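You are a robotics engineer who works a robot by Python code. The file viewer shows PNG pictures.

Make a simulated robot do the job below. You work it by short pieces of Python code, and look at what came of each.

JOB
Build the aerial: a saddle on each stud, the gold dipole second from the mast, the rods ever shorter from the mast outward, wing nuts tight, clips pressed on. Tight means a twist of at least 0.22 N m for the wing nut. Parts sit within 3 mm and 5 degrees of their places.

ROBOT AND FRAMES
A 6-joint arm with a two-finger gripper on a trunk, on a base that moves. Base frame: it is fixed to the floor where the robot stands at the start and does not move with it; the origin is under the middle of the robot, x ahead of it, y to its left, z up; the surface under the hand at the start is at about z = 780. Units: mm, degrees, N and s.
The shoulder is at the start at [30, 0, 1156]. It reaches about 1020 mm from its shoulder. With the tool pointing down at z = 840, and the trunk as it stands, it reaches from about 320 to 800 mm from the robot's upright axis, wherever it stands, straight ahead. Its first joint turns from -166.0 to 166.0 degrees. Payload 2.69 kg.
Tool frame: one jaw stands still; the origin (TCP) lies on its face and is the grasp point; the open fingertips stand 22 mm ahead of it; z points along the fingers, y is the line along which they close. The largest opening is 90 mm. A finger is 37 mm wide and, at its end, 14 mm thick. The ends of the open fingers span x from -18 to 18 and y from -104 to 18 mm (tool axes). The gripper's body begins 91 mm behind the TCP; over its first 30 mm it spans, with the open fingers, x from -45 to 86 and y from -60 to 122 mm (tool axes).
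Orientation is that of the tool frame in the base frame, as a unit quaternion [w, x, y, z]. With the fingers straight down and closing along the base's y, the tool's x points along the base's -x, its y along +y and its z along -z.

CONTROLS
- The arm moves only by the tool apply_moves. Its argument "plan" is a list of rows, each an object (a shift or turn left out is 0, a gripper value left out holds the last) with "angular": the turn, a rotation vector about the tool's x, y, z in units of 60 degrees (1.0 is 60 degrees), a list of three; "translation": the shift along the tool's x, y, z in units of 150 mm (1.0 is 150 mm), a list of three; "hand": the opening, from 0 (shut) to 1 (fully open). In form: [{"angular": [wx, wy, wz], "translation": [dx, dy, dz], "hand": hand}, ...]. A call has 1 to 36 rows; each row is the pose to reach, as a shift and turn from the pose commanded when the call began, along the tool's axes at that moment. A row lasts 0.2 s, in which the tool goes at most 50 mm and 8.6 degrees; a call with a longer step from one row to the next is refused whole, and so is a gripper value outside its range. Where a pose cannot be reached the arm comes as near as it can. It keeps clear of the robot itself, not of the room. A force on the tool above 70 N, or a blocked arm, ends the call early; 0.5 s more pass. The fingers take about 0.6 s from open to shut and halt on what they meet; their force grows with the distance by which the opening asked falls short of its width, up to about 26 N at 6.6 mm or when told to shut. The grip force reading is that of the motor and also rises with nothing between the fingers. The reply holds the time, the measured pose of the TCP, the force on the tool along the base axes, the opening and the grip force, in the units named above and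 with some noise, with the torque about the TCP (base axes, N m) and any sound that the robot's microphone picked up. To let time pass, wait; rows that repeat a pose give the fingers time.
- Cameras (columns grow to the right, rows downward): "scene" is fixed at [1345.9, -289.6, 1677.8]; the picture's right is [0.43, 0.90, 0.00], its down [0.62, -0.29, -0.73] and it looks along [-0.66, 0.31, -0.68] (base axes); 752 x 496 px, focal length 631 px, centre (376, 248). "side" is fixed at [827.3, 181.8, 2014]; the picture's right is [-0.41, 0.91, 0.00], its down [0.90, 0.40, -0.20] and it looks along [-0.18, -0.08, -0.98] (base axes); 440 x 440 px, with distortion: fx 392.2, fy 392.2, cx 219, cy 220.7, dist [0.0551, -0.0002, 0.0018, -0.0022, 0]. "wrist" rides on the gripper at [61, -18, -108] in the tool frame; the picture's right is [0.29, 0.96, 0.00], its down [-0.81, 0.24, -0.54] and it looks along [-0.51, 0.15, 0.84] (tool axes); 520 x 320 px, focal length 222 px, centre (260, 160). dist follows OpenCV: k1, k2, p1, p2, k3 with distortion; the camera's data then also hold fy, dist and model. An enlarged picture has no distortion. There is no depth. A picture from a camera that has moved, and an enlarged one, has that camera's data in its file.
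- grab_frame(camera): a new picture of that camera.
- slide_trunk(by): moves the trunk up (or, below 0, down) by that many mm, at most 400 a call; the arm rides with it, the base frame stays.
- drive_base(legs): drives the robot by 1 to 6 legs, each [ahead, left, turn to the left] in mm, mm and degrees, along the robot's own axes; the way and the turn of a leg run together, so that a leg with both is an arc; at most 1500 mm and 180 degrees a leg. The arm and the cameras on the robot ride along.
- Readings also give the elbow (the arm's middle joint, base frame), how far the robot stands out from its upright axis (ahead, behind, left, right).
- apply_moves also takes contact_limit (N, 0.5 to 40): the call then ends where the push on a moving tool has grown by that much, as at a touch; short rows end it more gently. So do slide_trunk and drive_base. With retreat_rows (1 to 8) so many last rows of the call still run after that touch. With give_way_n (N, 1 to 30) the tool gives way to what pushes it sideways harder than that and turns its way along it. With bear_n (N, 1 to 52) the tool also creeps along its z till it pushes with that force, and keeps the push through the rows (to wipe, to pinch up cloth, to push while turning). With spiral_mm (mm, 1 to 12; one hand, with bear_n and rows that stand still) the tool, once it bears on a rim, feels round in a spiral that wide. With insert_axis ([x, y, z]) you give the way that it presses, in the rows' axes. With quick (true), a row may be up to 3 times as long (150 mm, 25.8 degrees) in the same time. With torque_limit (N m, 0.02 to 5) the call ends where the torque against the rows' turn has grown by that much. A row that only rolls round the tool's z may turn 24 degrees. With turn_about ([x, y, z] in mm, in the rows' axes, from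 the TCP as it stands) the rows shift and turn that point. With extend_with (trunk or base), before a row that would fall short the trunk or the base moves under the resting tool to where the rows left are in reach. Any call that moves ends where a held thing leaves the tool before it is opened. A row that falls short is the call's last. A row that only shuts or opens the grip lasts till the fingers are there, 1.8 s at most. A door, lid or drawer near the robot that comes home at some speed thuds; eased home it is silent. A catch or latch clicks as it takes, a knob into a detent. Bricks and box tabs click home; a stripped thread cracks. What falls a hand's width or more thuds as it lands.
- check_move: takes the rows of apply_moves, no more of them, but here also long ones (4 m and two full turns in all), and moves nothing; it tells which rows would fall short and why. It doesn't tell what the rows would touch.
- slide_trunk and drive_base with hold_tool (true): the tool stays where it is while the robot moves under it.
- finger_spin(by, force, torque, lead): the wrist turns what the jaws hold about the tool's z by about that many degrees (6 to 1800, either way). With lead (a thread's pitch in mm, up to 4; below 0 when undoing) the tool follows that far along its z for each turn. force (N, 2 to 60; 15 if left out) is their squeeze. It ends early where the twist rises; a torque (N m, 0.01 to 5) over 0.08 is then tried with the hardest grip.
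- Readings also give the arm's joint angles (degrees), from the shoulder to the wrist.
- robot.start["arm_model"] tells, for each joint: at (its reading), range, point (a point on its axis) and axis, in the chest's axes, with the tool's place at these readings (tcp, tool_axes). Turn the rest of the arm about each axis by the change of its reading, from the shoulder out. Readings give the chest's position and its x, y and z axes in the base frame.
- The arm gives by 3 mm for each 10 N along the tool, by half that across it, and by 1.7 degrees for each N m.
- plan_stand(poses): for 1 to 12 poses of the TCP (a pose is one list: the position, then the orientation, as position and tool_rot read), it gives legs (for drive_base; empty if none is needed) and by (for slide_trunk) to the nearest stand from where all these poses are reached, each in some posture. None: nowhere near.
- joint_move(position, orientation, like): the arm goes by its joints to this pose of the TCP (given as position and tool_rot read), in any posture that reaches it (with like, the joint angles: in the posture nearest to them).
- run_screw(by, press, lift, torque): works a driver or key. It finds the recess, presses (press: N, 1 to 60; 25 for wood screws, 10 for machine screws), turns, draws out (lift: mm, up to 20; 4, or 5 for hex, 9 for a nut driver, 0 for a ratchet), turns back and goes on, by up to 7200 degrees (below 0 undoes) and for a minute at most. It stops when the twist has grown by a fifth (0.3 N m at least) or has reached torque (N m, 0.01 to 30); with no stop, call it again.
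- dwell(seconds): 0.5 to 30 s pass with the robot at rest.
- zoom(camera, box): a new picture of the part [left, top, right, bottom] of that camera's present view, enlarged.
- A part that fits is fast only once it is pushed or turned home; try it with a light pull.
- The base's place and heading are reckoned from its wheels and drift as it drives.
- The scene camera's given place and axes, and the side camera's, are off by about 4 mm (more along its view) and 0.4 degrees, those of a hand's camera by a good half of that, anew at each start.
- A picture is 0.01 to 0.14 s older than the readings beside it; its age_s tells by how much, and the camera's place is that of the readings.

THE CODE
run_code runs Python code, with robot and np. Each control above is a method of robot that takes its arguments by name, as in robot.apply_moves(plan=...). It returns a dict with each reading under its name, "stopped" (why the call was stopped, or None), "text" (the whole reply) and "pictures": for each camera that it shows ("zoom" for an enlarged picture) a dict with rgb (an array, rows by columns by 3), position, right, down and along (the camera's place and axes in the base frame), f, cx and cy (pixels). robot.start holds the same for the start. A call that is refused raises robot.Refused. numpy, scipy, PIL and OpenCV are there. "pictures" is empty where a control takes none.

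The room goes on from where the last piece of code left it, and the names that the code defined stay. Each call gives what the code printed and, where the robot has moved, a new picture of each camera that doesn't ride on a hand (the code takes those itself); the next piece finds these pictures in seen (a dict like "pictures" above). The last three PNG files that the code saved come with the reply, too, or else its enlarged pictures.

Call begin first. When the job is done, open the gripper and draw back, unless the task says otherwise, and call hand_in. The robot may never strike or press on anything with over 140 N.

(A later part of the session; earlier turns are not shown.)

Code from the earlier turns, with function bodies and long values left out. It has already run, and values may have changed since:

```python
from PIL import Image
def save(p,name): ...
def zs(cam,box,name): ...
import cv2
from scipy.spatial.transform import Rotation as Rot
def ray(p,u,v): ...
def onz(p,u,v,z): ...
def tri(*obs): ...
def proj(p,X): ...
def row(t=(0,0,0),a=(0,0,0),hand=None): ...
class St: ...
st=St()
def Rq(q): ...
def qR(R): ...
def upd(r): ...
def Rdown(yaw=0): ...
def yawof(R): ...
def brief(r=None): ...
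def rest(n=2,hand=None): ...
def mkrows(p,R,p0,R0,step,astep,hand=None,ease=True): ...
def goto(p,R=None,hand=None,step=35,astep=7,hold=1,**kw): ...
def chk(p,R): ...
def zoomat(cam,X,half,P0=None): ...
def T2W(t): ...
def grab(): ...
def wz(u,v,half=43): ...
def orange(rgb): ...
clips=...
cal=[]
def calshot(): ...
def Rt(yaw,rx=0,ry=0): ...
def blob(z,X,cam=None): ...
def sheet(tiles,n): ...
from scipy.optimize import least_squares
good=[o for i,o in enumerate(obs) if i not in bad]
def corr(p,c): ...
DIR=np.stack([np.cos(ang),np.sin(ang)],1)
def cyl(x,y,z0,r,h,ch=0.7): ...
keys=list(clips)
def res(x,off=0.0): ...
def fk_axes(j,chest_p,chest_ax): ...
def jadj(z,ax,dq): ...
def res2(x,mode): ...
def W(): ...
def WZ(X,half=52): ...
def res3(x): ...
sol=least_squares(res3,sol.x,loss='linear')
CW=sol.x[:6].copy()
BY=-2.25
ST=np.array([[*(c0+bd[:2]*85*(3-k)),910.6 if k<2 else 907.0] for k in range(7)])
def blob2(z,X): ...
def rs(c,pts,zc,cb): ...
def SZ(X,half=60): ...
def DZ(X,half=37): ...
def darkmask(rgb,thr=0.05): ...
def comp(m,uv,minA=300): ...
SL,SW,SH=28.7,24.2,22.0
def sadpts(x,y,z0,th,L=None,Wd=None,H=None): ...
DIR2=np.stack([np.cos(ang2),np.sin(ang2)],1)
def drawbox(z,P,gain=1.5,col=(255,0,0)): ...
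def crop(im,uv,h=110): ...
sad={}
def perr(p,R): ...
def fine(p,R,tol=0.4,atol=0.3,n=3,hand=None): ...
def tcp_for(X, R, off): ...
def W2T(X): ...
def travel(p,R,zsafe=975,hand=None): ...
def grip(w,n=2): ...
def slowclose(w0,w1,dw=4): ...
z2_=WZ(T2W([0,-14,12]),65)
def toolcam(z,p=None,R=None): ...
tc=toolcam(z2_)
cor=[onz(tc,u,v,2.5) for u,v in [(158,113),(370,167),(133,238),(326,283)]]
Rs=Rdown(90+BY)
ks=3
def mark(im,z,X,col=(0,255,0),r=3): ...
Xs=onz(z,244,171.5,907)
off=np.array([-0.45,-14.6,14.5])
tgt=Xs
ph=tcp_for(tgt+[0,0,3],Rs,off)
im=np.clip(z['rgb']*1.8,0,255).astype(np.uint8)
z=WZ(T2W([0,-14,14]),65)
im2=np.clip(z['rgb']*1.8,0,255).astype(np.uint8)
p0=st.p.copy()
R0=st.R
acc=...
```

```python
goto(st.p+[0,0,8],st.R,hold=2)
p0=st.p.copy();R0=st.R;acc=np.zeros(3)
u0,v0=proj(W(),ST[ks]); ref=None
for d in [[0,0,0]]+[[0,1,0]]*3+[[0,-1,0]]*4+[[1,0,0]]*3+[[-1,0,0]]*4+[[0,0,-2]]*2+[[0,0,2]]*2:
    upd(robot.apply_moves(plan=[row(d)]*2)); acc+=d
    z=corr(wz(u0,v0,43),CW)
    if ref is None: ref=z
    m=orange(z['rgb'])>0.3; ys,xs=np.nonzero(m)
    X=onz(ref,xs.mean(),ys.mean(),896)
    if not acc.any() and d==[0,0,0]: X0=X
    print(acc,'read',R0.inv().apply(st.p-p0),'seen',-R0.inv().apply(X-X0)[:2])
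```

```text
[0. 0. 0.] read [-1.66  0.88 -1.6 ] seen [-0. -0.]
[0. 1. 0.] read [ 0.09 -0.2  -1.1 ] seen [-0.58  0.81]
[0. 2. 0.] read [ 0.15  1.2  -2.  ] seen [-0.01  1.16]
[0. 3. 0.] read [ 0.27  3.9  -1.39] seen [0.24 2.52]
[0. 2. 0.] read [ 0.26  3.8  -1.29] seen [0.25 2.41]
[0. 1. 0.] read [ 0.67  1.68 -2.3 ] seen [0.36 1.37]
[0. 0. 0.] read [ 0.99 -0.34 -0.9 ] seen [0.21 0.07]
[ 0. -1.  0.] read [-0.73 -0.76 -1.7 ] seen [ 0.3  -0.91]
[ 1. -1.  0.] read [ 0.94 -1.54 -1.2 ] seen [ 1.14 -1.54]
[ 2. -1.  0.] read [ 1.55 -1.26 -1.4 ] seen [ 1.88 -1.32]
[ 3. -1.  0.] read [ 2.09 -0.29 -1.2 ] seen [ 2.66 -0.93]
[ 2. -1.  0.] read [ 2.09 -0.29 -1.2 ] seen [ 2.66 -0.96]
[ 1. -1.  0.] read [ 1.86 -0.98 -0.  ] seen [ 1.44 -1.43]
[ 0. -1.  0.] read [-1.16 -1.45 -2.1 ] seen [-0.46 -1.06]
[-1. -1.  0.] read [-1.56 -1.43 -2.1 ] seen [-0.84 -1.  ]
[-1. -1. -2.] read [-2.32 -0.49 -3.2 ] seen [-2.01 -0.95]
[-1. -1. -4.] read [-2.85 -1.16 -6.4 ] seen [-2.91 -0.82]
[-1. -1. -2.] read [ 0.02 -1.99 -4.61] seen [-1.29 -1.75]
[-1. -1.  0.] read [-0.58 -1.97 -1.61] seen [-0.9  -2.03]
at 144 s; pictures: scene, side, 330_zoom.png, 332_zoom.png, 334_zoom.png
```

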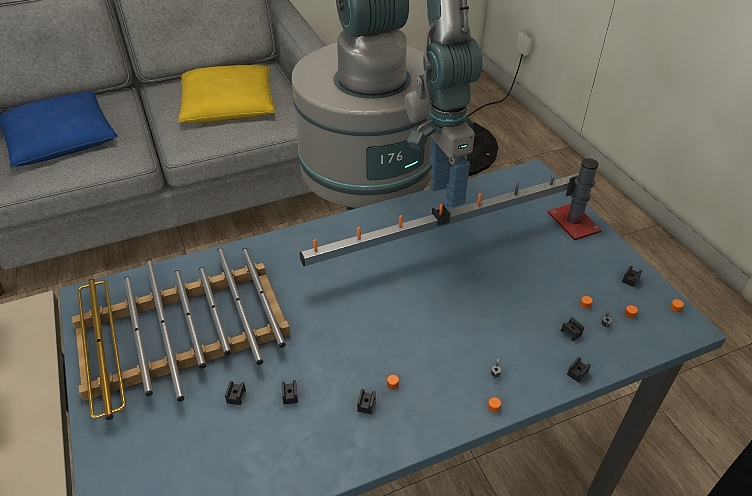

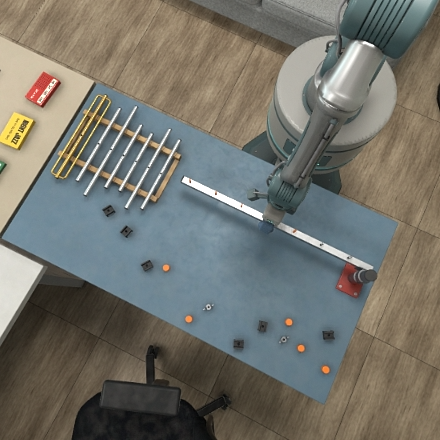

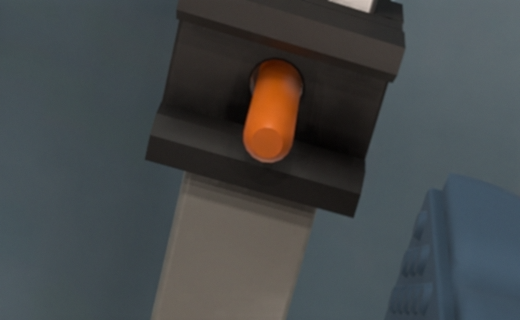

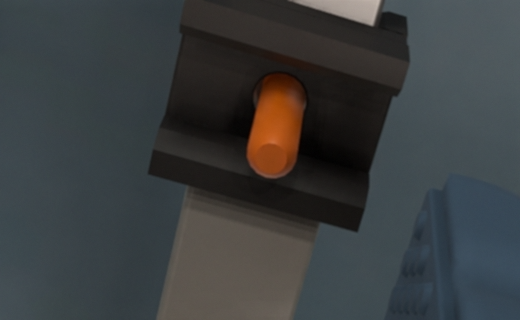

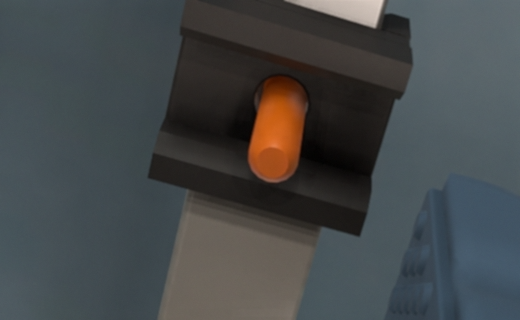

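```python
tcs=[toolcam(corr(c['w'],CW),c['p'],c['R']) for c in cal]
HEp=np.mean([t['position'] for t in tcs],0); HEM=np.mean([np.stack([t['right'],t['down'],t['along']],1) for t in tcs],0)
U,_,Vt=np.linalg.svd(HEM); HEM=U@Vt; print(HEp,np.std([t['position'] for t in tcs],0),HEM)
st.cp=st.p.copy(); st.cR=st.R; st.n=1
def mixR(A,B,g): return A*Rot.from_rotvec((A.inv()*B).as_rotvec()*g)
def do(rows,**kw):
    r=robot.apply_moves(plan=rows,**kw); st.r=r
    mp=np.array(r['position'],float); mR=Rq(r['tool_rot']); st.mp=mp; st.mR=mR
    t=np.array(rows[-1]['translation'])*150; a=np.array(rows[-1]['angular'])*60
    F=np.linalg.norm(r.get('mean force',r['force']))
    special=any(k in kw for k in ('bear_n','give_way_n','spiral_mm','turn_about'))
    if special: st.cp=mp.copy(); st.cR=mR; st.n=1
    elif r['stopped']:
        d=st.cR.apply(t); L=np.linalg.norm(d)
        s=np.clip((mp-st.cp)@d/L**2,-1,1) if L>0.5 else 0
        if np.linalg.norm(a)>3: s=np.clip(np.degrees((st.cR.inv()*mR).as_rotvec())@a/(a@a),0,1)
        st.cp=st.cp+d*s; st.cR=st.cR*Rot.from_rotvec(np.radians(a)*s); st.n=min(st.n,2)
    else:
        st.cp=st.cp+st.cR.apply(t); st.cR=st.cR*Rot.from_rotvec(np.radians(a))
        if F<2.0 and (np.linalg.norm(t)>1.5 or np.linalg.norm(a)>1):
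            if np.linalg.norm(mp-st.cp)>4: print('cmd off',mp-st.cp); st.n=0
            st.n+=1; g=max(1/st.n,0.12)
            st.cp=st.cp+g*(mp-st.cp); st.cR=mixR(st.cR,mR,g)
    if F<2.0: st.p=0.6*st.cp+0.4*mp; st.R=mixR(st.cR,mR,0.4)
    else: st.p=mp.copy(); st.R=mR
    return r
def sync(r):
    upd(r); st.cp=st.p.copy(); st.cR=st.R; st.n=1; return r
def goto(p,R=None,hand=None,step=35,astep=7,hold=1,quiet=False,**kw):
    R=st.cR if R is None else R
    while True:
        dt,dr,n=mkrows(p,R,st.cp,st.cR,step,astep)
        m=min(n,36-hold)
        rows=[row(dt*(i+1)/n,dr*(i+1)/n,hand) for i in range(m)]
        if m==n: rows+= [rows[-1]]*hold
        r=do(rows,**kw)
        if r['stopped'] or m==n: break
    if r['stopped'] and not quiet: print('STOP',r['stopped'][:70])
    return r
def rest(n=2,hand=None): return do([row(hand=hand)]*n)
def grip(w,n=2): return do([row(hand=w/90)]*n)
def slowclose(w0,w1,dw=4):
    ws=list(np.arange(w0-dw,w1,-dw))+[w1]
    return do([row(hand=max(w,0)/90) for w in ws]+[row(hand=max(w1,0)/90)]*2)
def rel(t,**kw): return goto(st.cp+st.cR.apply(t),st.cR,**kw)
def up(dz,**kw): return goto(st.cp+[0,0,dz],st.cR,**kw)
def brief(tag=''):
    r=st.r; M=Rq(r['tool_rot']).as_matrix()
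    extra=[l for l in r['text'].split('\n') if any(s in l for s in('sound','click','thud','crack','heard'))]
    print(tag,'p',np.array(r['position']),'c',st.cp,'yaw %.1f'%yawof(Rq(r['tool_rot'])),'tilt',np.degrees(M[:2,2]),'F',r.get('mean force',r['force']),'M',r['moment'],'w',r['width'],'g',r['grasp_force'],'STOP' if r['stopped'] else '',*extra)
def wcam(z):
    q=dict(z); q['position']=st.p+st.R.apply(HEp); q['right'],q['down'],q['along']=(st.R.as_matrix()@HEM).T; return q
def tcam(z):
    q=dict(z); q['position']=HEp.copy(); q['right'],q['down'],q['along']=HEM.T; return q
WI={'f':221.9,'cx':260.,'cy':160.}
def W(): return wcam(grab())
def WZ(X,half=52):
    u,v=proj(wcam(WI),X); return wcam(wz(u,v,half))
def travel(p,R,zsafe=975,hand=None):
    if st.cp[2]<zsafe-3: goto([st.cp[0],st.cp[1],zsafe],Rdown(yawof(st.cR)),step=30,hold=0)
    y0=yawof(st.cR); y1=yawof(R)
    if abs(y1-y0)>150:
        goto([(st.cp[0]+p[0])/2,(st.cp[1]+p[1])/2,max(zsafe,p[2])],Rdown((y0+y1)/2),hand=hand,hold=0)
    goto([p[0],p[1],max(zsafe,p[2])],R,hand=hand,hold=0)
    goto(p,R,hand=hand,step=25,hold=2)
def bright(z,g=1.5): return np.clip(z['rgb']*g,0,255).astype(np.uint8)
def fit_sad_w(z,x,z0=780.5):
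    X=np.array([x[0],x[1],z0+11]); c=comp(darkmask(z['rgb'],0.02),proj(z,X))
    f=lambda x:((proj(z,sadpts(x[0],x[1],z0,x[2]))@DIR2.T).max(0)-(c@DIR2.T).max(0)-0.8)*np.linalg.norm(X-z['position'])/z['f']
    s=least_squares(f,x,loss='soft_l1',f_scale=0.2); return s.x,np.sqrt(np.mean(s.fun**2))
def hover_sad(k,yawadd=90):
    x=sad[k].copy(); R=Rdown(x[2]+yawadd)
    pg=tcp_for([x[0],x[1],804.5],R,[0,-SL/2-2,0])
    travel(pg+[0,0,32],R,hand=44/90); brief('hover')
    z=WZ([x[0],x[1],792],65); x2,e=fit_sad_w(z,x); print(k,x,x2,e)
    return x2,drawbox(z,sadpts(x2[0],x2[1],780.5,x2[2]))
x2,im=hover_sad('s5'); Image.fromarray(im).save('a.png')
```

```text
[  60.05  -18.14 -108.76] [1.08 0.95 0.81] [[ 0.29 -0.81 -0.51]
 [ 0.96  0.25  0.16]
 [-0.   -0.53  0.85]]
hover p [831.3 335.  837.4] c [831.68 334.61 836.73] yaw 101.4 tilt [ 0.34 -0.13] F [0.29, 0.02, -0.3] M [0.02, 0.0, 0.0] w 44.3 g 0.0 
s5 [847.84 337.7   11.36] [847.82 336.07  11.26] 0.1558269865533489
at 149 s; pictures: scene, side, a.png
```

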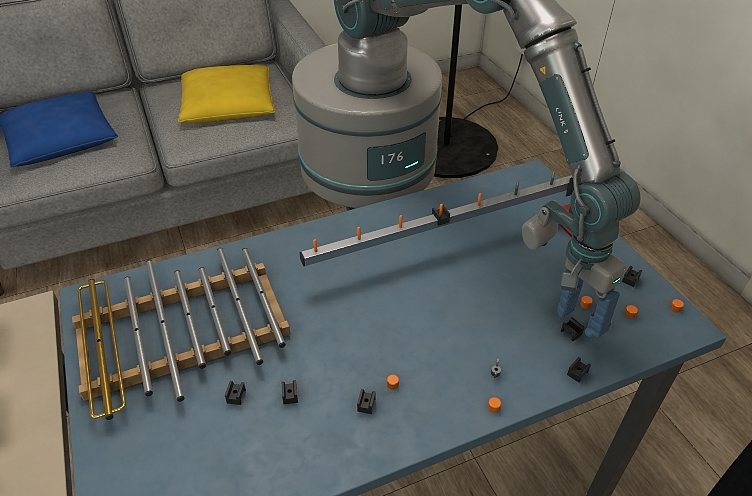

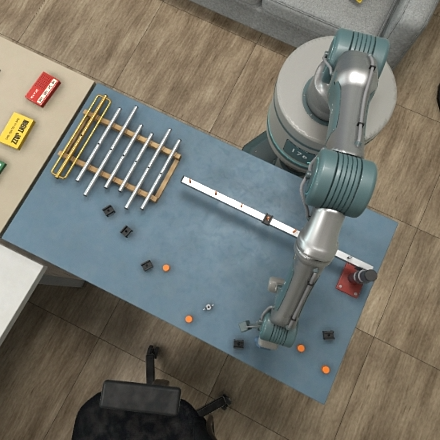

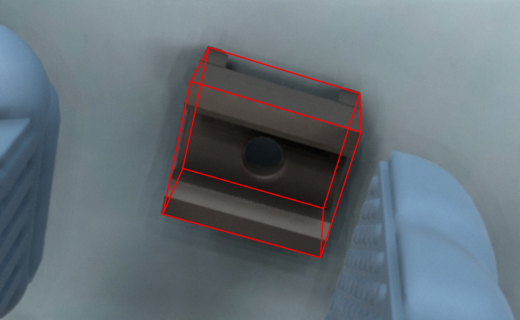

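```python
def camfrom(z,p,R,hp=None,hM=None):
    hp=HEp if hp is None else hp; hM=HEM if hM is None else hM
    q=dict(z); q['position']=p+R.apply(hp); q['right'],q['down'],q['along']=(R.as_matrix()@hM).T; return q
def avgcam(a,b):
    q=dict(a)
    for k_ in ('position','right','down','along'): q[k_]=(np.array(a[k_])+np.array(b[k_]))/2
    return q
for name in ('tcp','avg'):
    G=[]
    for ci,k_,z,c in good:
        a=camfrom(z,cal[ci]['p'],cal[ci]['R'])
        G.append((ci,k_,a if name=='tcp' else avgcam(a,corr(z,CW)),c))
    def res4(x):
        out=[]
        for ci,k_,z,c in G:
            i=keys.index(k_); uv=proj(corr(z,x[:6]),cyl(x[9+2*i],x[10+2*i],*x[6:9]))
            out.append(((uv@DIR.T).max(0)-(c@DIR.T).max(0)-0.5)*np.linalg.norm(clips[k_]-z['position'])/z['f'])
        return np.concatenate(out+[x[:3]/2*1.0,x[3:6]/0.25*1.0])
    s5=least_squares(res4,np.r_[np.zeros(6),sol.x[6:]]); print(name,s5.x,np.sqrt(np.mean(s5.fun**2)))
def pick_sad(x,yawadd=90):
    R=Rdown(x[2]+yawadd); pg=tcp_for([x[0],x[1],804.5],R,[0,-SL/2-2,0])
    goto(pg+[0,0,28],R,hold=0)
    r=goto(pg,R,step=4,hold=1,contact_limit=5)
    if r['stopped']: brief(); raise RuntimeError('touch')
    slowclose(44,18); brief('gripped'); zt=st.p[2]-780.5
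    up(40,step=10,hold=2)
    z=tcam(WZ(T2W([0,-14,12]),65))
    return z,zt
def inhand_sad(z,zt):
    def P(x): 
        Q=sadpts(0,0,0,90+x[2]); Q[:,2]*=-1; return Q+[x[0],x[1],zt]
    c=comp(darkmask(z['rgb'],0.03),proj(z,[0,-14,12]))
    f=lambda x:((proj(z,P(x))@DIR2.T).max(0)-(c@DIR2.T).max(0)-0.8)*140/z['f']
    s=least_squares(f,[0,-14.5,0],loss='soft_l1',f_scale=0.2)
    print('in hand',s.x,np.sqrt(np.mean(s.fun**2)),zt)
    return s.x,drawbox(z,P(s.x))
zh,zt=pick_sad(x2); xh,im=inhand_sad(zh,zt); Image.fromarray(im).save('a.png')
print(inhand_sad(tcam(z2_),24.5)[0])
```

```text
tcp [  0.15   0.42  -1.51  -0.2   -0.1    0.18 782.82  10.    14.35 809.94  -3.25 918.8  125.91 804.72 403.8  858.75 463.54 883.87 550.17] 0.6079844667540053
avg [  0.25  -0.45   0.15  -0.12  -0.09   0.1  780.14  10.03  14.38 810.04  -3.19 919.1  126.28 804.64 404.16 858.77 464.08 883.74 551.51] 0.42965876466408676
gripped p [831.4 331.7 804.8] c [831.67 332.85 804.5 ] yaw 101.4 tilt [-0.1   0.23] F [0.12, 0.01, 0.22] M [0.01, 0.02, -0.01] w 28.3 g 25.3 
in hand [ -0.49 -14.34  -0.07] 0.12364918201861137 24.120000000000005
in hand [  1.37 -14.39  -0.4 ] 0.18419713728163004 24.5
[  1.37 -14.39  -0.4 ]
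at 156 s; pictures: scene, side, a.png
```

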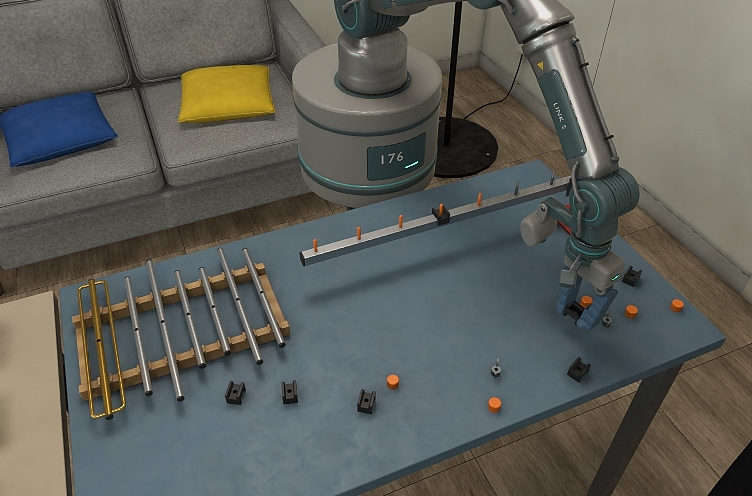

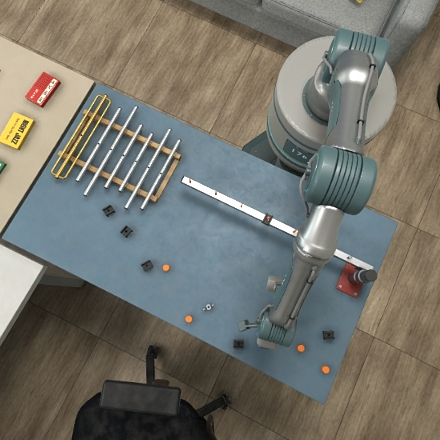

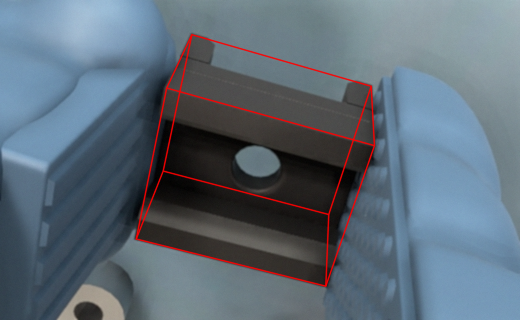

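```python
HEp=HEp+HEM@s5.x[:3]; HEM=HEM@Rot.from_rotvec(np.radians(s5.x[3:6])).as_matrix()
for i,k_ in enumerate(keys): clips[k_]=np.r_[s5.x[9+2*i:11+2*i],788.]
xh,im=inhand_sad(tcam(zh),zt)
def place_sad(ks,xh,zt,yawadd=90):
    Rs=Rdown(yawadd+BY); off=np.array([xh[0],xh[1],zt-10])
    ph=tcp_for(ST[ks]+[0,0,4],Rs,off)
    travel(ph+[0,0,15],Rs); goto(ph,Rs,step=5,hold=2); brief('above')
    z=WZ(T2W([0,-14,14]),65); im=bright(z,1.8); mark(im,z,[ST[ks]])
    zseat=880+off[2]
    r=goto([ph[0],ph[1],zseat-3],Rs,step=2,hold=1,contact_limit=5,quiet=True); brief('down')
    ok=st.mp[2]<zseat+2.2
    z=WZ(T2W([0,-14,14]),65); im2=bright(z,1.8)
    print('seat z',zseat,'ok',ok)
    return ok,[im,im2]
def release_sad():
    grip(40); rel([0,2.5,0]); up(50,step=10,hold=0)
ok,ims=place_sad(2,xh,zt)
if ok: release_sad()
sheet(ims,2).save('a.png'); save(SZ(ST[2],40),'b.png')
```

```text
in hand [ -0.28 -14.32   0.06] 0.1290132294857257 24.120000000000005
above p [549.7 306.1 926.3] c [550.09 306.21 925.26] yaw 87.7 tilt [0. 0.] F [-0.05, -0.05, -0.15] M [0.0, 0.0, 0.01] w 28.3 g 26.0 
down p [549.2 305.9 895.1] c [550.13 306.22 895.1 ] yaw 87.7 tilt [0. 0.] F [1.3, -0.8, 0.8] M [0.01, -0.03, 0.01] w 28.3 g 26.1 STOP
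seat z 894.12 ok True
at 170 s; pictures: scene, side, a.png, b.png
```

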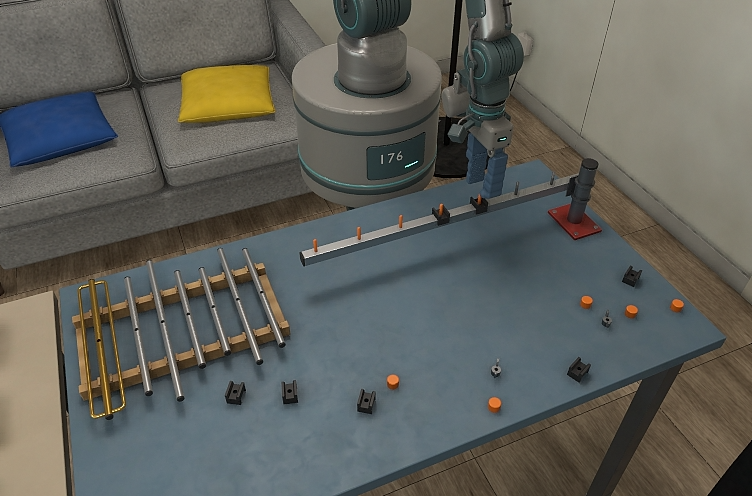

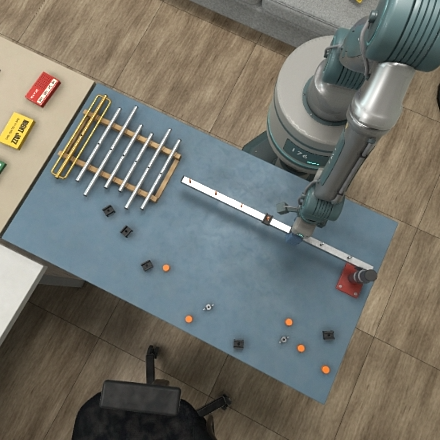

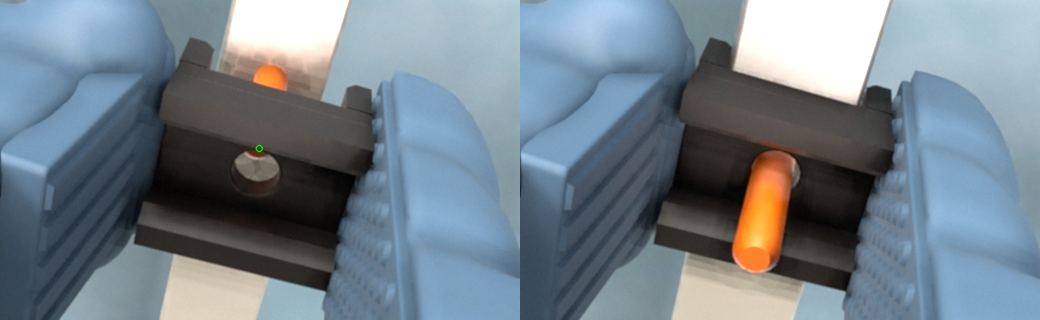

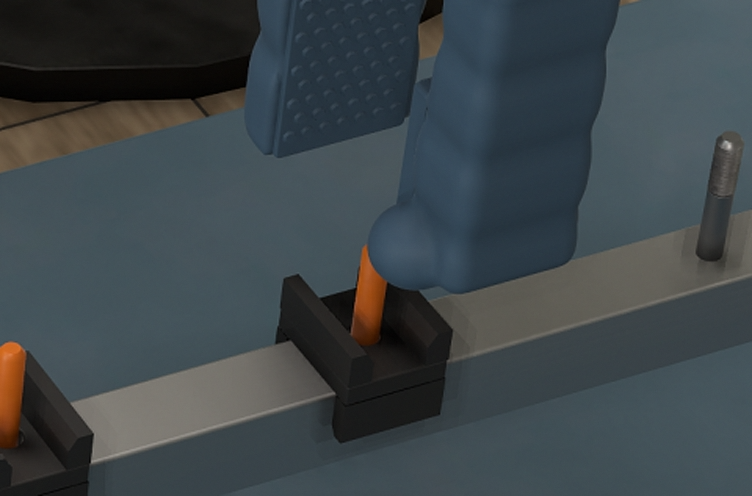

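```python
def do_sad(k,ks,yawadd=90):
    x2,im0=hover_sad(k,yawadd)
    if np.linalg.norm(x2[:2]-sad[k][:2])>5 or abs(x2[2]-sad[k][2])>5:
        Image.fromarray(im0).save('a.png'); raise RuntimeError('fit differs')
    zh,zt=pick_sad(x2,yawadd); xh,im1=inhand_sad(zh,zt)
    if abs(xh[1]+14.35)>0.7 or abs(xh[2])>2 or abs(st.r['width']-28.4)>1:
        sheet([im0,im1],2).save('a.png'); raise RuntimeError('in hand odd')
    ok,ims=place_sad(ks,xh,zt)
    if ok: release_sad()
    sheet([im0,im1]+ims,2).save('a.png'); save(SZ(ST[ks],40),'b.png')
    return ok
do_sad('s6',1)
```

```text
hover p [919.1 306.2 834.7] c [918.16 306.94 836.24] yaw 21.0 tilt [ 0.13 -0.09] F [-0.13, 0.24, -0.32] M [0.01, 0.01, 0.01] w 44.2 g 0.0 
s6 [923.83 291.79 -69.12] [925.8  291.45 -69.24] 2.2103342935839594
gripped p [920.6 306.7 806.7] c [920.06 306.73 804.7 ] yaw 20.4 tilt [0. 0.] F [-0.08, 0.16, 0.9] M [-0.03, -0.01, 0.01] w 28.6 g 25.2 
in hand [ -5.37 -14.76  -6.63] 6.717610748806839 25.00240000000008
Traceback (most recent call last):
  File "code31", line 12, in <module>
    do_sad('s6',1)
    ~~~~~~^^^^^^^^
  File "code31", line 7, in do_sad
    sheet([im0,im1],2).save('a.png'); raise RuntimeError('in hand odd')
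                                      ^^^^^^^^^^^^^^^^^^^^^^^^^^^^^^^^^
RuntimeError: in hand odd
at 183 s; pictures: scene, side, a.png
```

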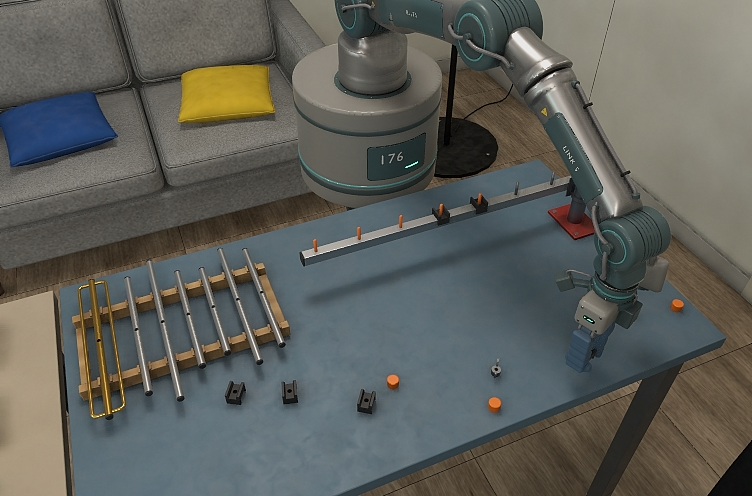

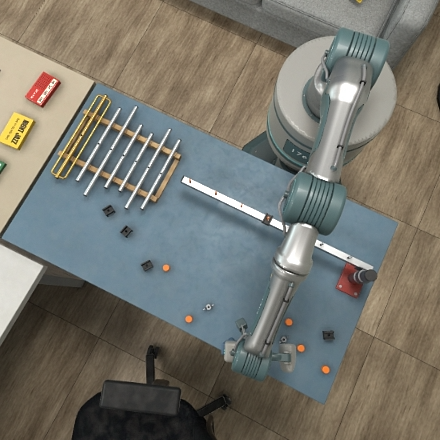

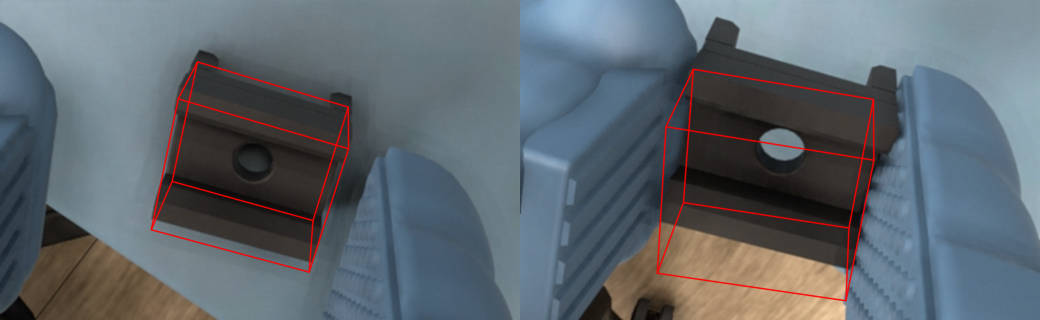

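```python
goto([780,290,930],Rdown(88),hold=2)
zh=tcam(WZ(T2W([0,-14,12]),65)); zt=24.6
xh,im1=inhand_sad(zh,zt); Image.fromarray(im1).save('a.png')
```

```text
in hand [  2.1  -14.39  -0.12] 0.3745294791686108 24.6
at 185 s; pictures: scene, side, a.png
```

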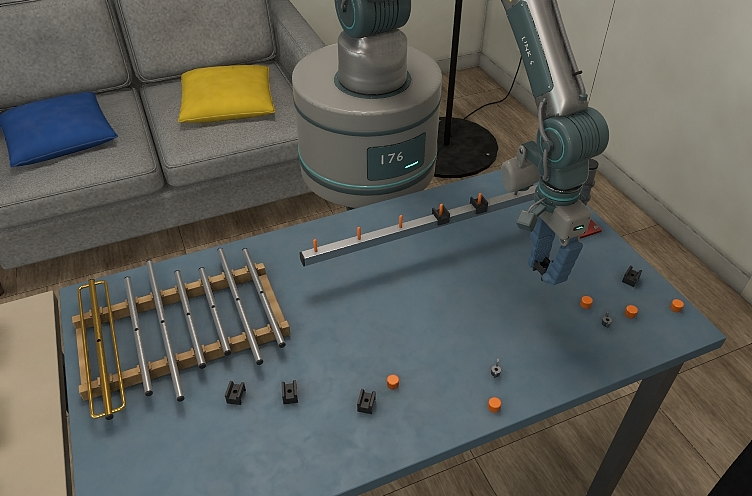

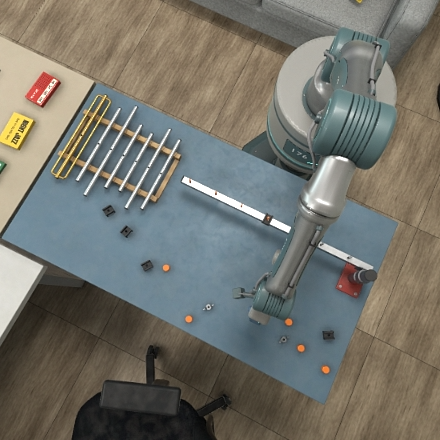

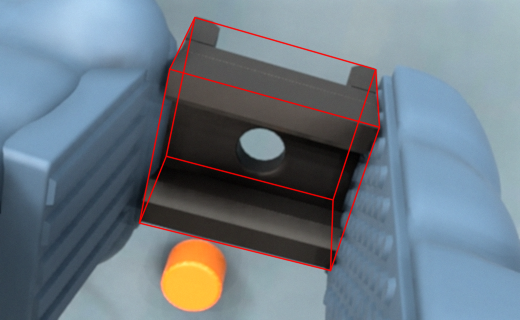

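```python
ok,ims=place_sad(1,xh,zt)
if ok: release_sad()
sheet(ims,2).save('a.png'); save(SZ(ST[1],40),'b.png')
```

```text
above p [554.  394.6 929.5] c [553.56 393.67 929.24] yaw 87.9 tilt [-0.17 -0.16] F [0.28, -0.44, -0.27] M [-0.02, 0.03, 0.01] w 28.6 g 25.6 
down p [554.2 393.1 926.4] c [553.55 393.66 926.4 ] yaw 87.7 tilt [-0.25 -0.24] F [0.6, -3.1, -0.8] M [-0.05, 0.01, -0.06] w 28.6 g 25.6 STOP
seat z 894.6 ok False
at 192 s; pictures: scene, side, a.png, b.png
```

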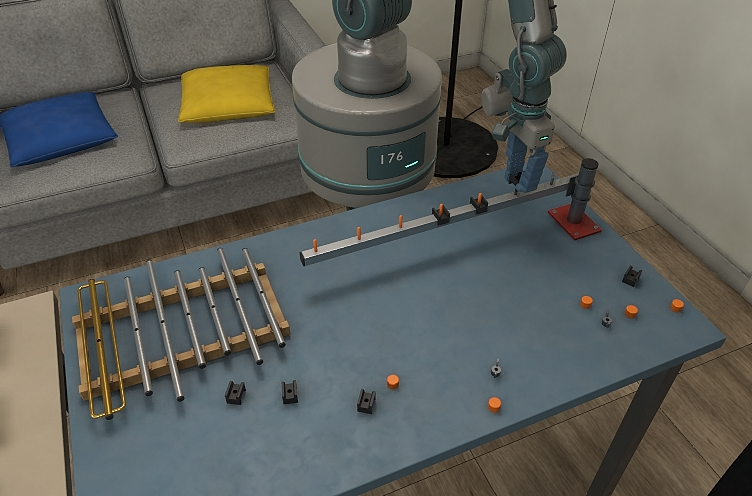

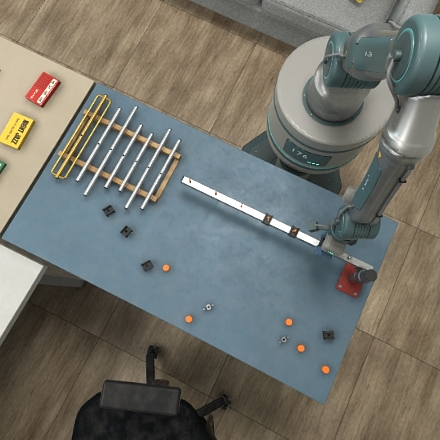

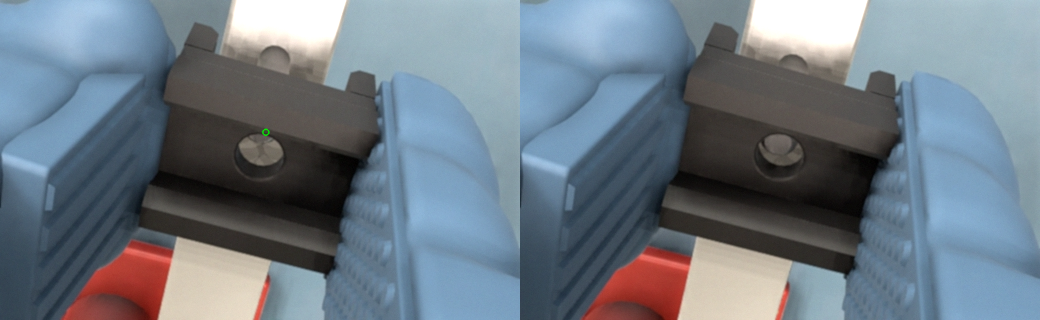

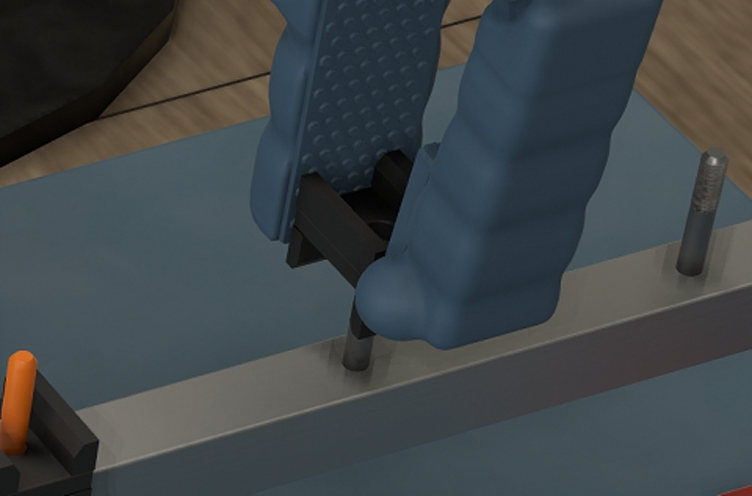

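```python
z=tcam(WZ(T2W([0,-14,14]),43)); im=bright(z,2.2); mark(im,z,[[xh[0],xh[1],14.6],[xh[0],xh[1],10.6]]); 
Image.fromarray(im).resize((1040,640)).save('a.png')
goto(st.cp+[0,-1.6,2],Rdown(90+BY),hold=2)
r=goto([st.cp[0],st.cp[1],891.6],Rdown(90+BY),step=2,hold=1,contact_limit=5,quiet=True); brief('down')
save(WZ(T2W([0,-14,14]),65),'b.png')
```

```text
down p [554.3 393.4 895.7] c [553.5  392.24 895.7 ] yaw 87.9 tilt [-0.08 -0.08] F [0.2, 0.3, 1.1] M [0.01, -0.05, -0.02] w 28.6 g 25.4 STOP
at 197 s; pictures: scene, side, a.png, b.png
```

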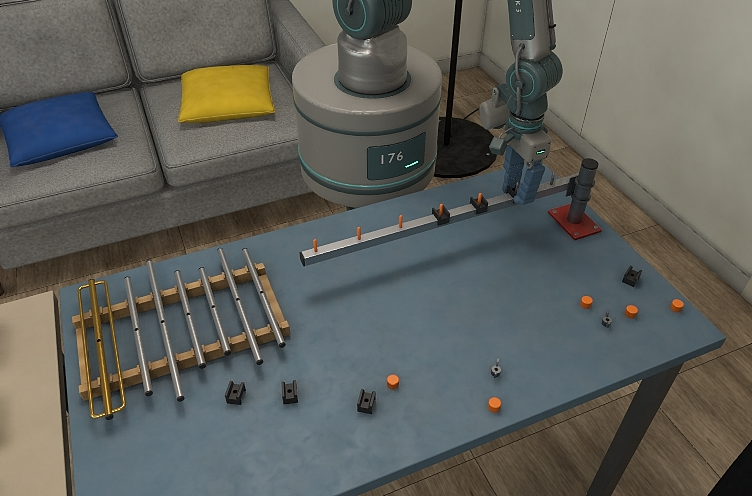

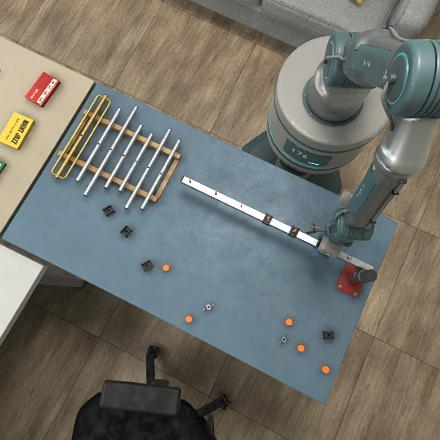

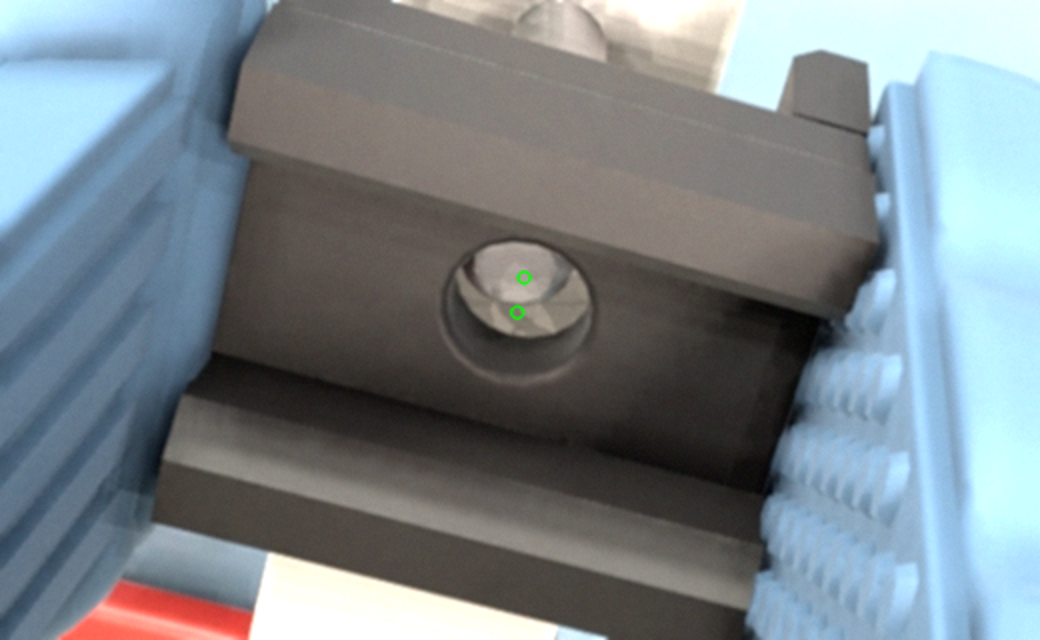

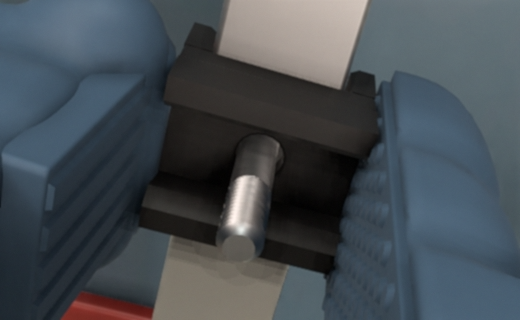

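```python
release_sad()
def darkmask(rgb,thr=0.05):
    a=cv2.GaussianBlur(rgb.astype(np.float32),(0,0),1.0)
    return ((a[...,2]-a[...,0])/(a[...,2]+a[...,0]+1)<thr)&(a.sum(2)<0.8*np.percentile(a.sum(2),75))&(orange(a)<0.17)
def place_sad(ks,xh,zt,yawadd=90):
    Rs=Rdown(yawadd+BY); off=np.array([xh[0],xh[1],zt-10])
    ph=tcp_for(ST[ks]+[0,0,5],Rs,off)
    travel(ph+[0,0,15],Rs); goto(ph,Rs,step=5,hold=2); brief('above')
    z=WZ(T2W([0,-14,14]),65); im=bright(z,1.8); mark(im,z,[ST[ks]])
    zseat=881+off[2]
    for t in range(3):
        r=goto([ph[0],ph[1],zseat-4],Rs,step=2,hold=1,contact_limit=5,quiet=True); brief('down')
        ok=st.mp[2]<zseat+1.5
        if ok: break
        rest(3); F=np.array(st.r['mean force']); print('F',F)
        if np.linalg.norm(F[:2])<1: break
        ph=ph+np.r_[F[:2]/np.linalg.norm(F[:2])*1.2,0]
        goto([ph[0],ph[1],st.cp[2]+2],Rs,hold=1)
    z=WZ(T2W([0,-14,14]),65); im2=bright(z,1.8)
    print('seat z',zseat,'ok',ok)
    return ok,[im,im2]
def do_sad(k,ks,spot,yawadd=90):
    x2,im0=hover_sad(k,yawadd)
    if np.linalg.norm(x2[:2]-sad[k][:2])>5 or abs(x2[2]-sad[k][2])>5:
        Image.fromarray(im0).save('a.png'); raise RuntimeError('fit differs')
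    zh,zt=pick_sad(x2,yawadd); zt=24.3
    up(40,hold=0); goto([*spot,900],Rdown(88),hold=2); zh=tcam(WZ(T2W([0,-14,12]),65))
    xh,im1=inhand_sad(zh,zt); st.xh=xh
    if abs(xh[1]+14.35)>0.7 or abs(xh[2])>2 or abs(st.r['width']-28.4)>1:
        sheet([im0,im1],2).save('a.png'); raise RuntimeError('in hand odd')
    ok,ims=place_sad(ks,xh,zt)
    if ok: release_sad()
    sheet([im0,im1]+ims,2).save('a.png'); save(SZ(ST[ks],40),'b.png')
    return ok
do_sad('s7',0,(730,280))
```

```text
hover p [783.5 541.  837.2] c [782.62 541.09 836.62] yaw 27.2 tilt [ 0.14 -0.08] F [0.43, 0.61, -0.6] M [0.02, 0.02, -0.02] w 44.3 g 0.0 
s7 [790.04 526.62 -62.34] [790.7  524.4  -62.68] 0.2645574038914365
gripped p [782.4 539.4 804.9] c [783.14 539.01 804.56] yaw 27.3 tilt [-0.03  0.11] F [-0.1, 0.0, -0.04] M [-0.04, 0.02, -0.01] w 28.3 g 24.9 
in hand [  0.12 -14.36  -0.35] 0.2523907767652781 24.3
above p [554.9 477.4 928.8] c [556.56 476.61 929.77] yaw 87.7 tilt [0. 0.] F [0.57, -0.33, -0.61] M [0.02, -0.04, -0.03] w 28.3 g 25.4 
down p [556.  477.3 911.7] c [556.66 476.56 911.71] yaw 87.6 tilt [-0.09 -0.24] F [0.2, -2.5, -1.2] M [-0.01, -0.03, -0.02] w 28.3 g 25.7 STOP
F [ 1.47 -2.48 -1.07]
down p [558.6 475.8 912.1] c [557.37 475.67 912.1 ] yaw 87.7 tilt [-0.17 -0.16] F [-1.9, 0.4, 1.8] M [-0.01, 0.02, 0.03] w 28.3 g 25.8 STOP
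F [-2.09  0.51  1.37]
down p [556.8 474.9 912.7] c [556.23 475.75 912.7 ] yaw 87.7 tilt [ 0.08 -0.08] F [1.6, 1.7, 0.2] M [0.02, 0.03, 0.06] w 28.3 g 24.9 STOP
F [0.94 1.85 1.02]
seat z 895.3 ok False
at 230 s; pictures: scene, side, a.png, b.png
```

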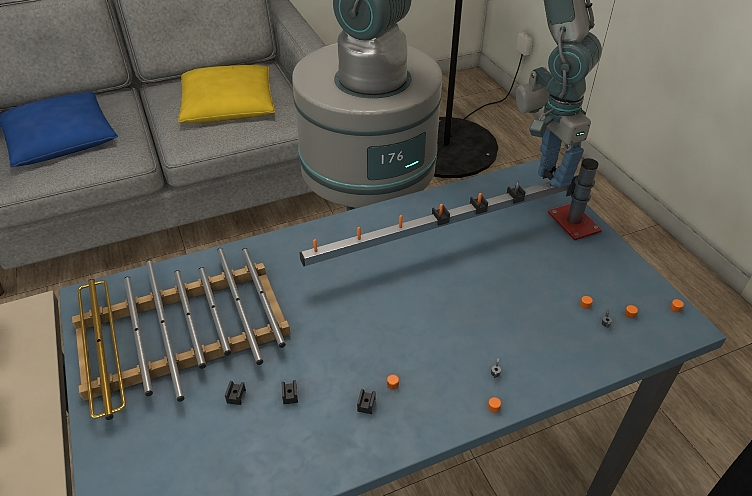

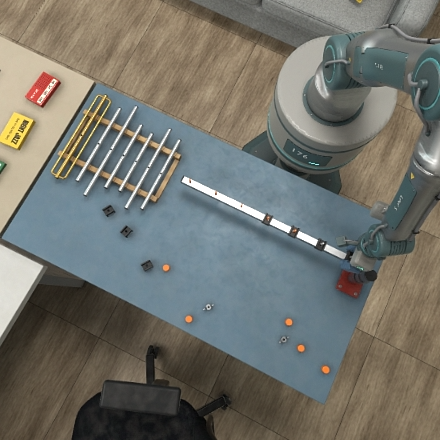

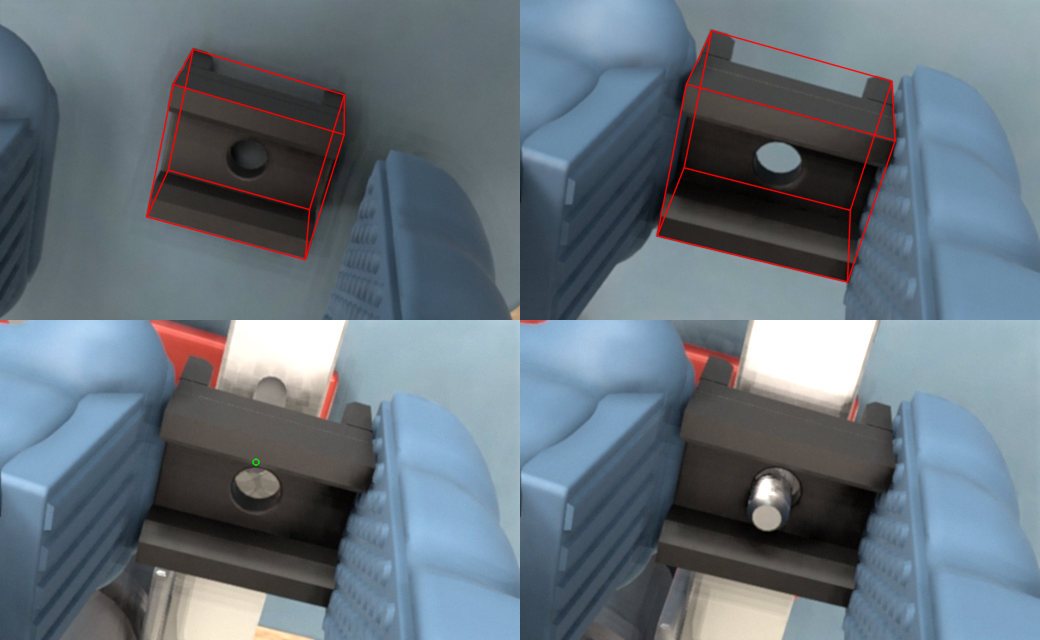

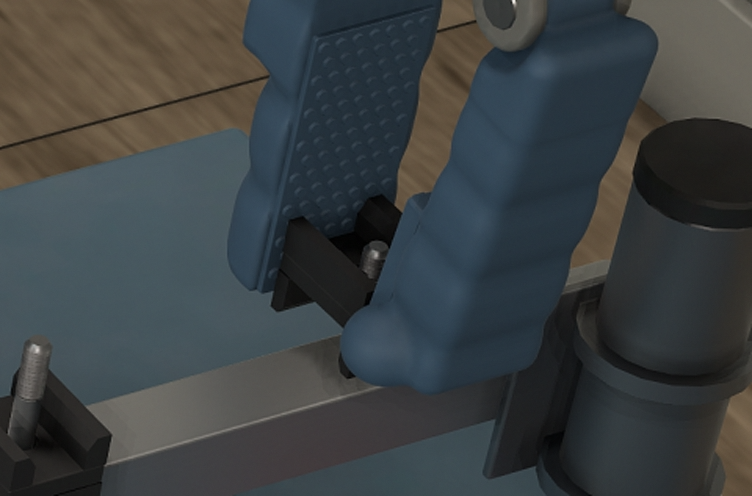

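```python
Rs=Rdown(90+BY)
goto([556.8,476.05,915],Rs,hold=2); brief()
r=goto([556.8,476.05,891.5],Rs,step=1.5,hold=1,contact_limit=9,quiet=True); brief('down'); print(r['stopped'])
rest(3); brief()
save(WZ(T2W([0,-14,14]),65),'a.png'); save(SZ(ST[0],40),'b.png')
```

```text
p [555.6 476.5 914.8] c [556.8  476.05 915.  ] yaw 87.7 tilt [ 0.08 -0.08] F [0.88, -0.11, -0.19] M [-0.02, -0.01, 0.01] w 28.3 g 25.4 
down p [557.1 475.1 894.8] c [556.8  476.05 894.8 ] yaw 87.7 tilt [0. 0.] F [-0.5, 0.9, 1.1] M [0.01, 0.02, -0.03] w 28.3 g 25.4 STOP
stopped in row 17: the force on the tool changed by as much as was asked; the commanded pose now lies on the row's line, as far along as the tool got
 p [557.1 475.1 894.8] c [556.8  476.05 894.8 ] yaw 87.7 tilt [0. 0.] F [-1.46, 0.26, 1.57] M [0.03, 0.02, -0.04] w 28.3 g 25.7
at 235 s; pictures: scene, side, a.png, b.png
```

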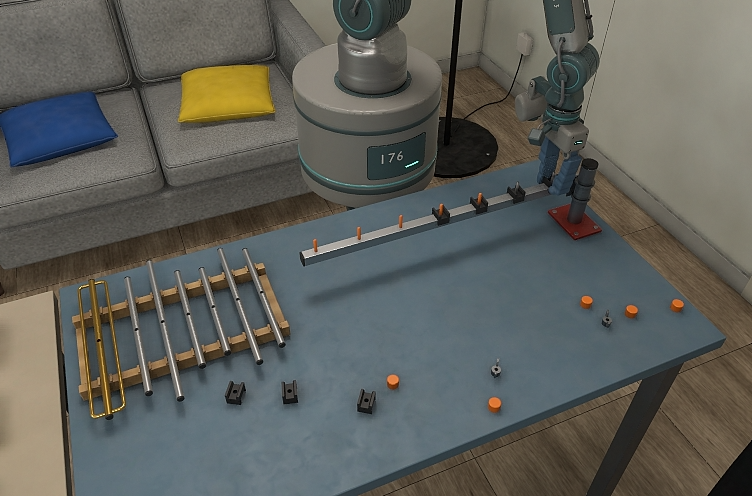

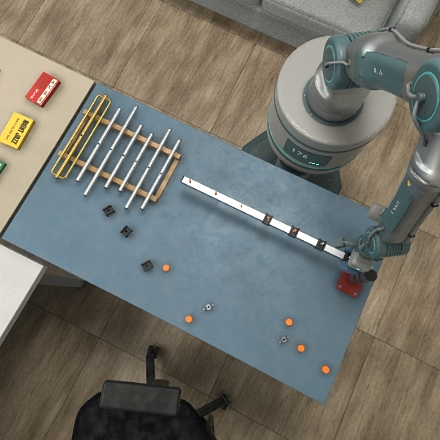

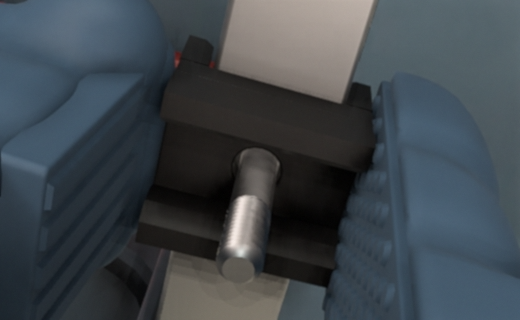

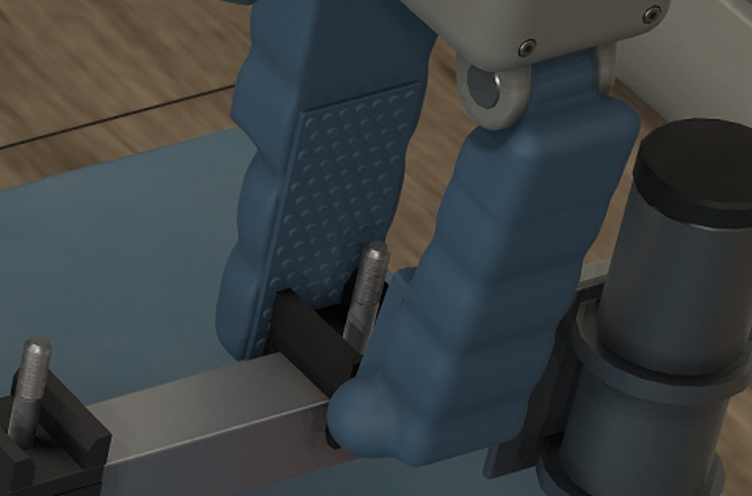

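```python
release_sad(); save(SZ(ST[0]-[0,40,15],50),'c.png')
do_sad('s3',4,(720,60))
```

```text
hover p [816.6 -49.3 837.3] c [814.72 -49.47 836.61] yaw 52.1 tilt [0.05 0.15] F [0.24, -0.01, -0.2] M [0.01, -0.04, 0.03] w 44.2 g 0.1 
s3 [827.34 -59.49 -37.7 ] [827.53 -60.54 -37.17] 1.4137178402608452
gripped p [815.4 -48.9 804.2] c [814.47 -50.5  804.43] yaw 52.6 tilt [0.   0.26] F [0.05, -0.05, 0.06] M [-0.01, -0.04, 0.0] w 28.2 g 25.3 
in hand [ -0.07 -14.3   -0.16] 0.16738913175441542 24.3
above p [543.4 137.4 927.2] c [543.48 136.67 926.41] yaw 88.1 tilt [ 0.08 -0.24] F [0.26, 0.34, -0.39] M [0.02, 0.0, 0.01] w 28.2 g 25.6 
down p [543.9 136.5 894.9] c [543.48 136.58 894.9 ] yaw 87.9 tilt [-0.08  0.08] F [0.8, -0.1, 0.5] M [0.02, 0.02, -0.01] w 28.2 g 25.0 STOP
seat z 895.3 ok True
at 267 s; pictures: scene, side, c.png, a.png, b.png
```

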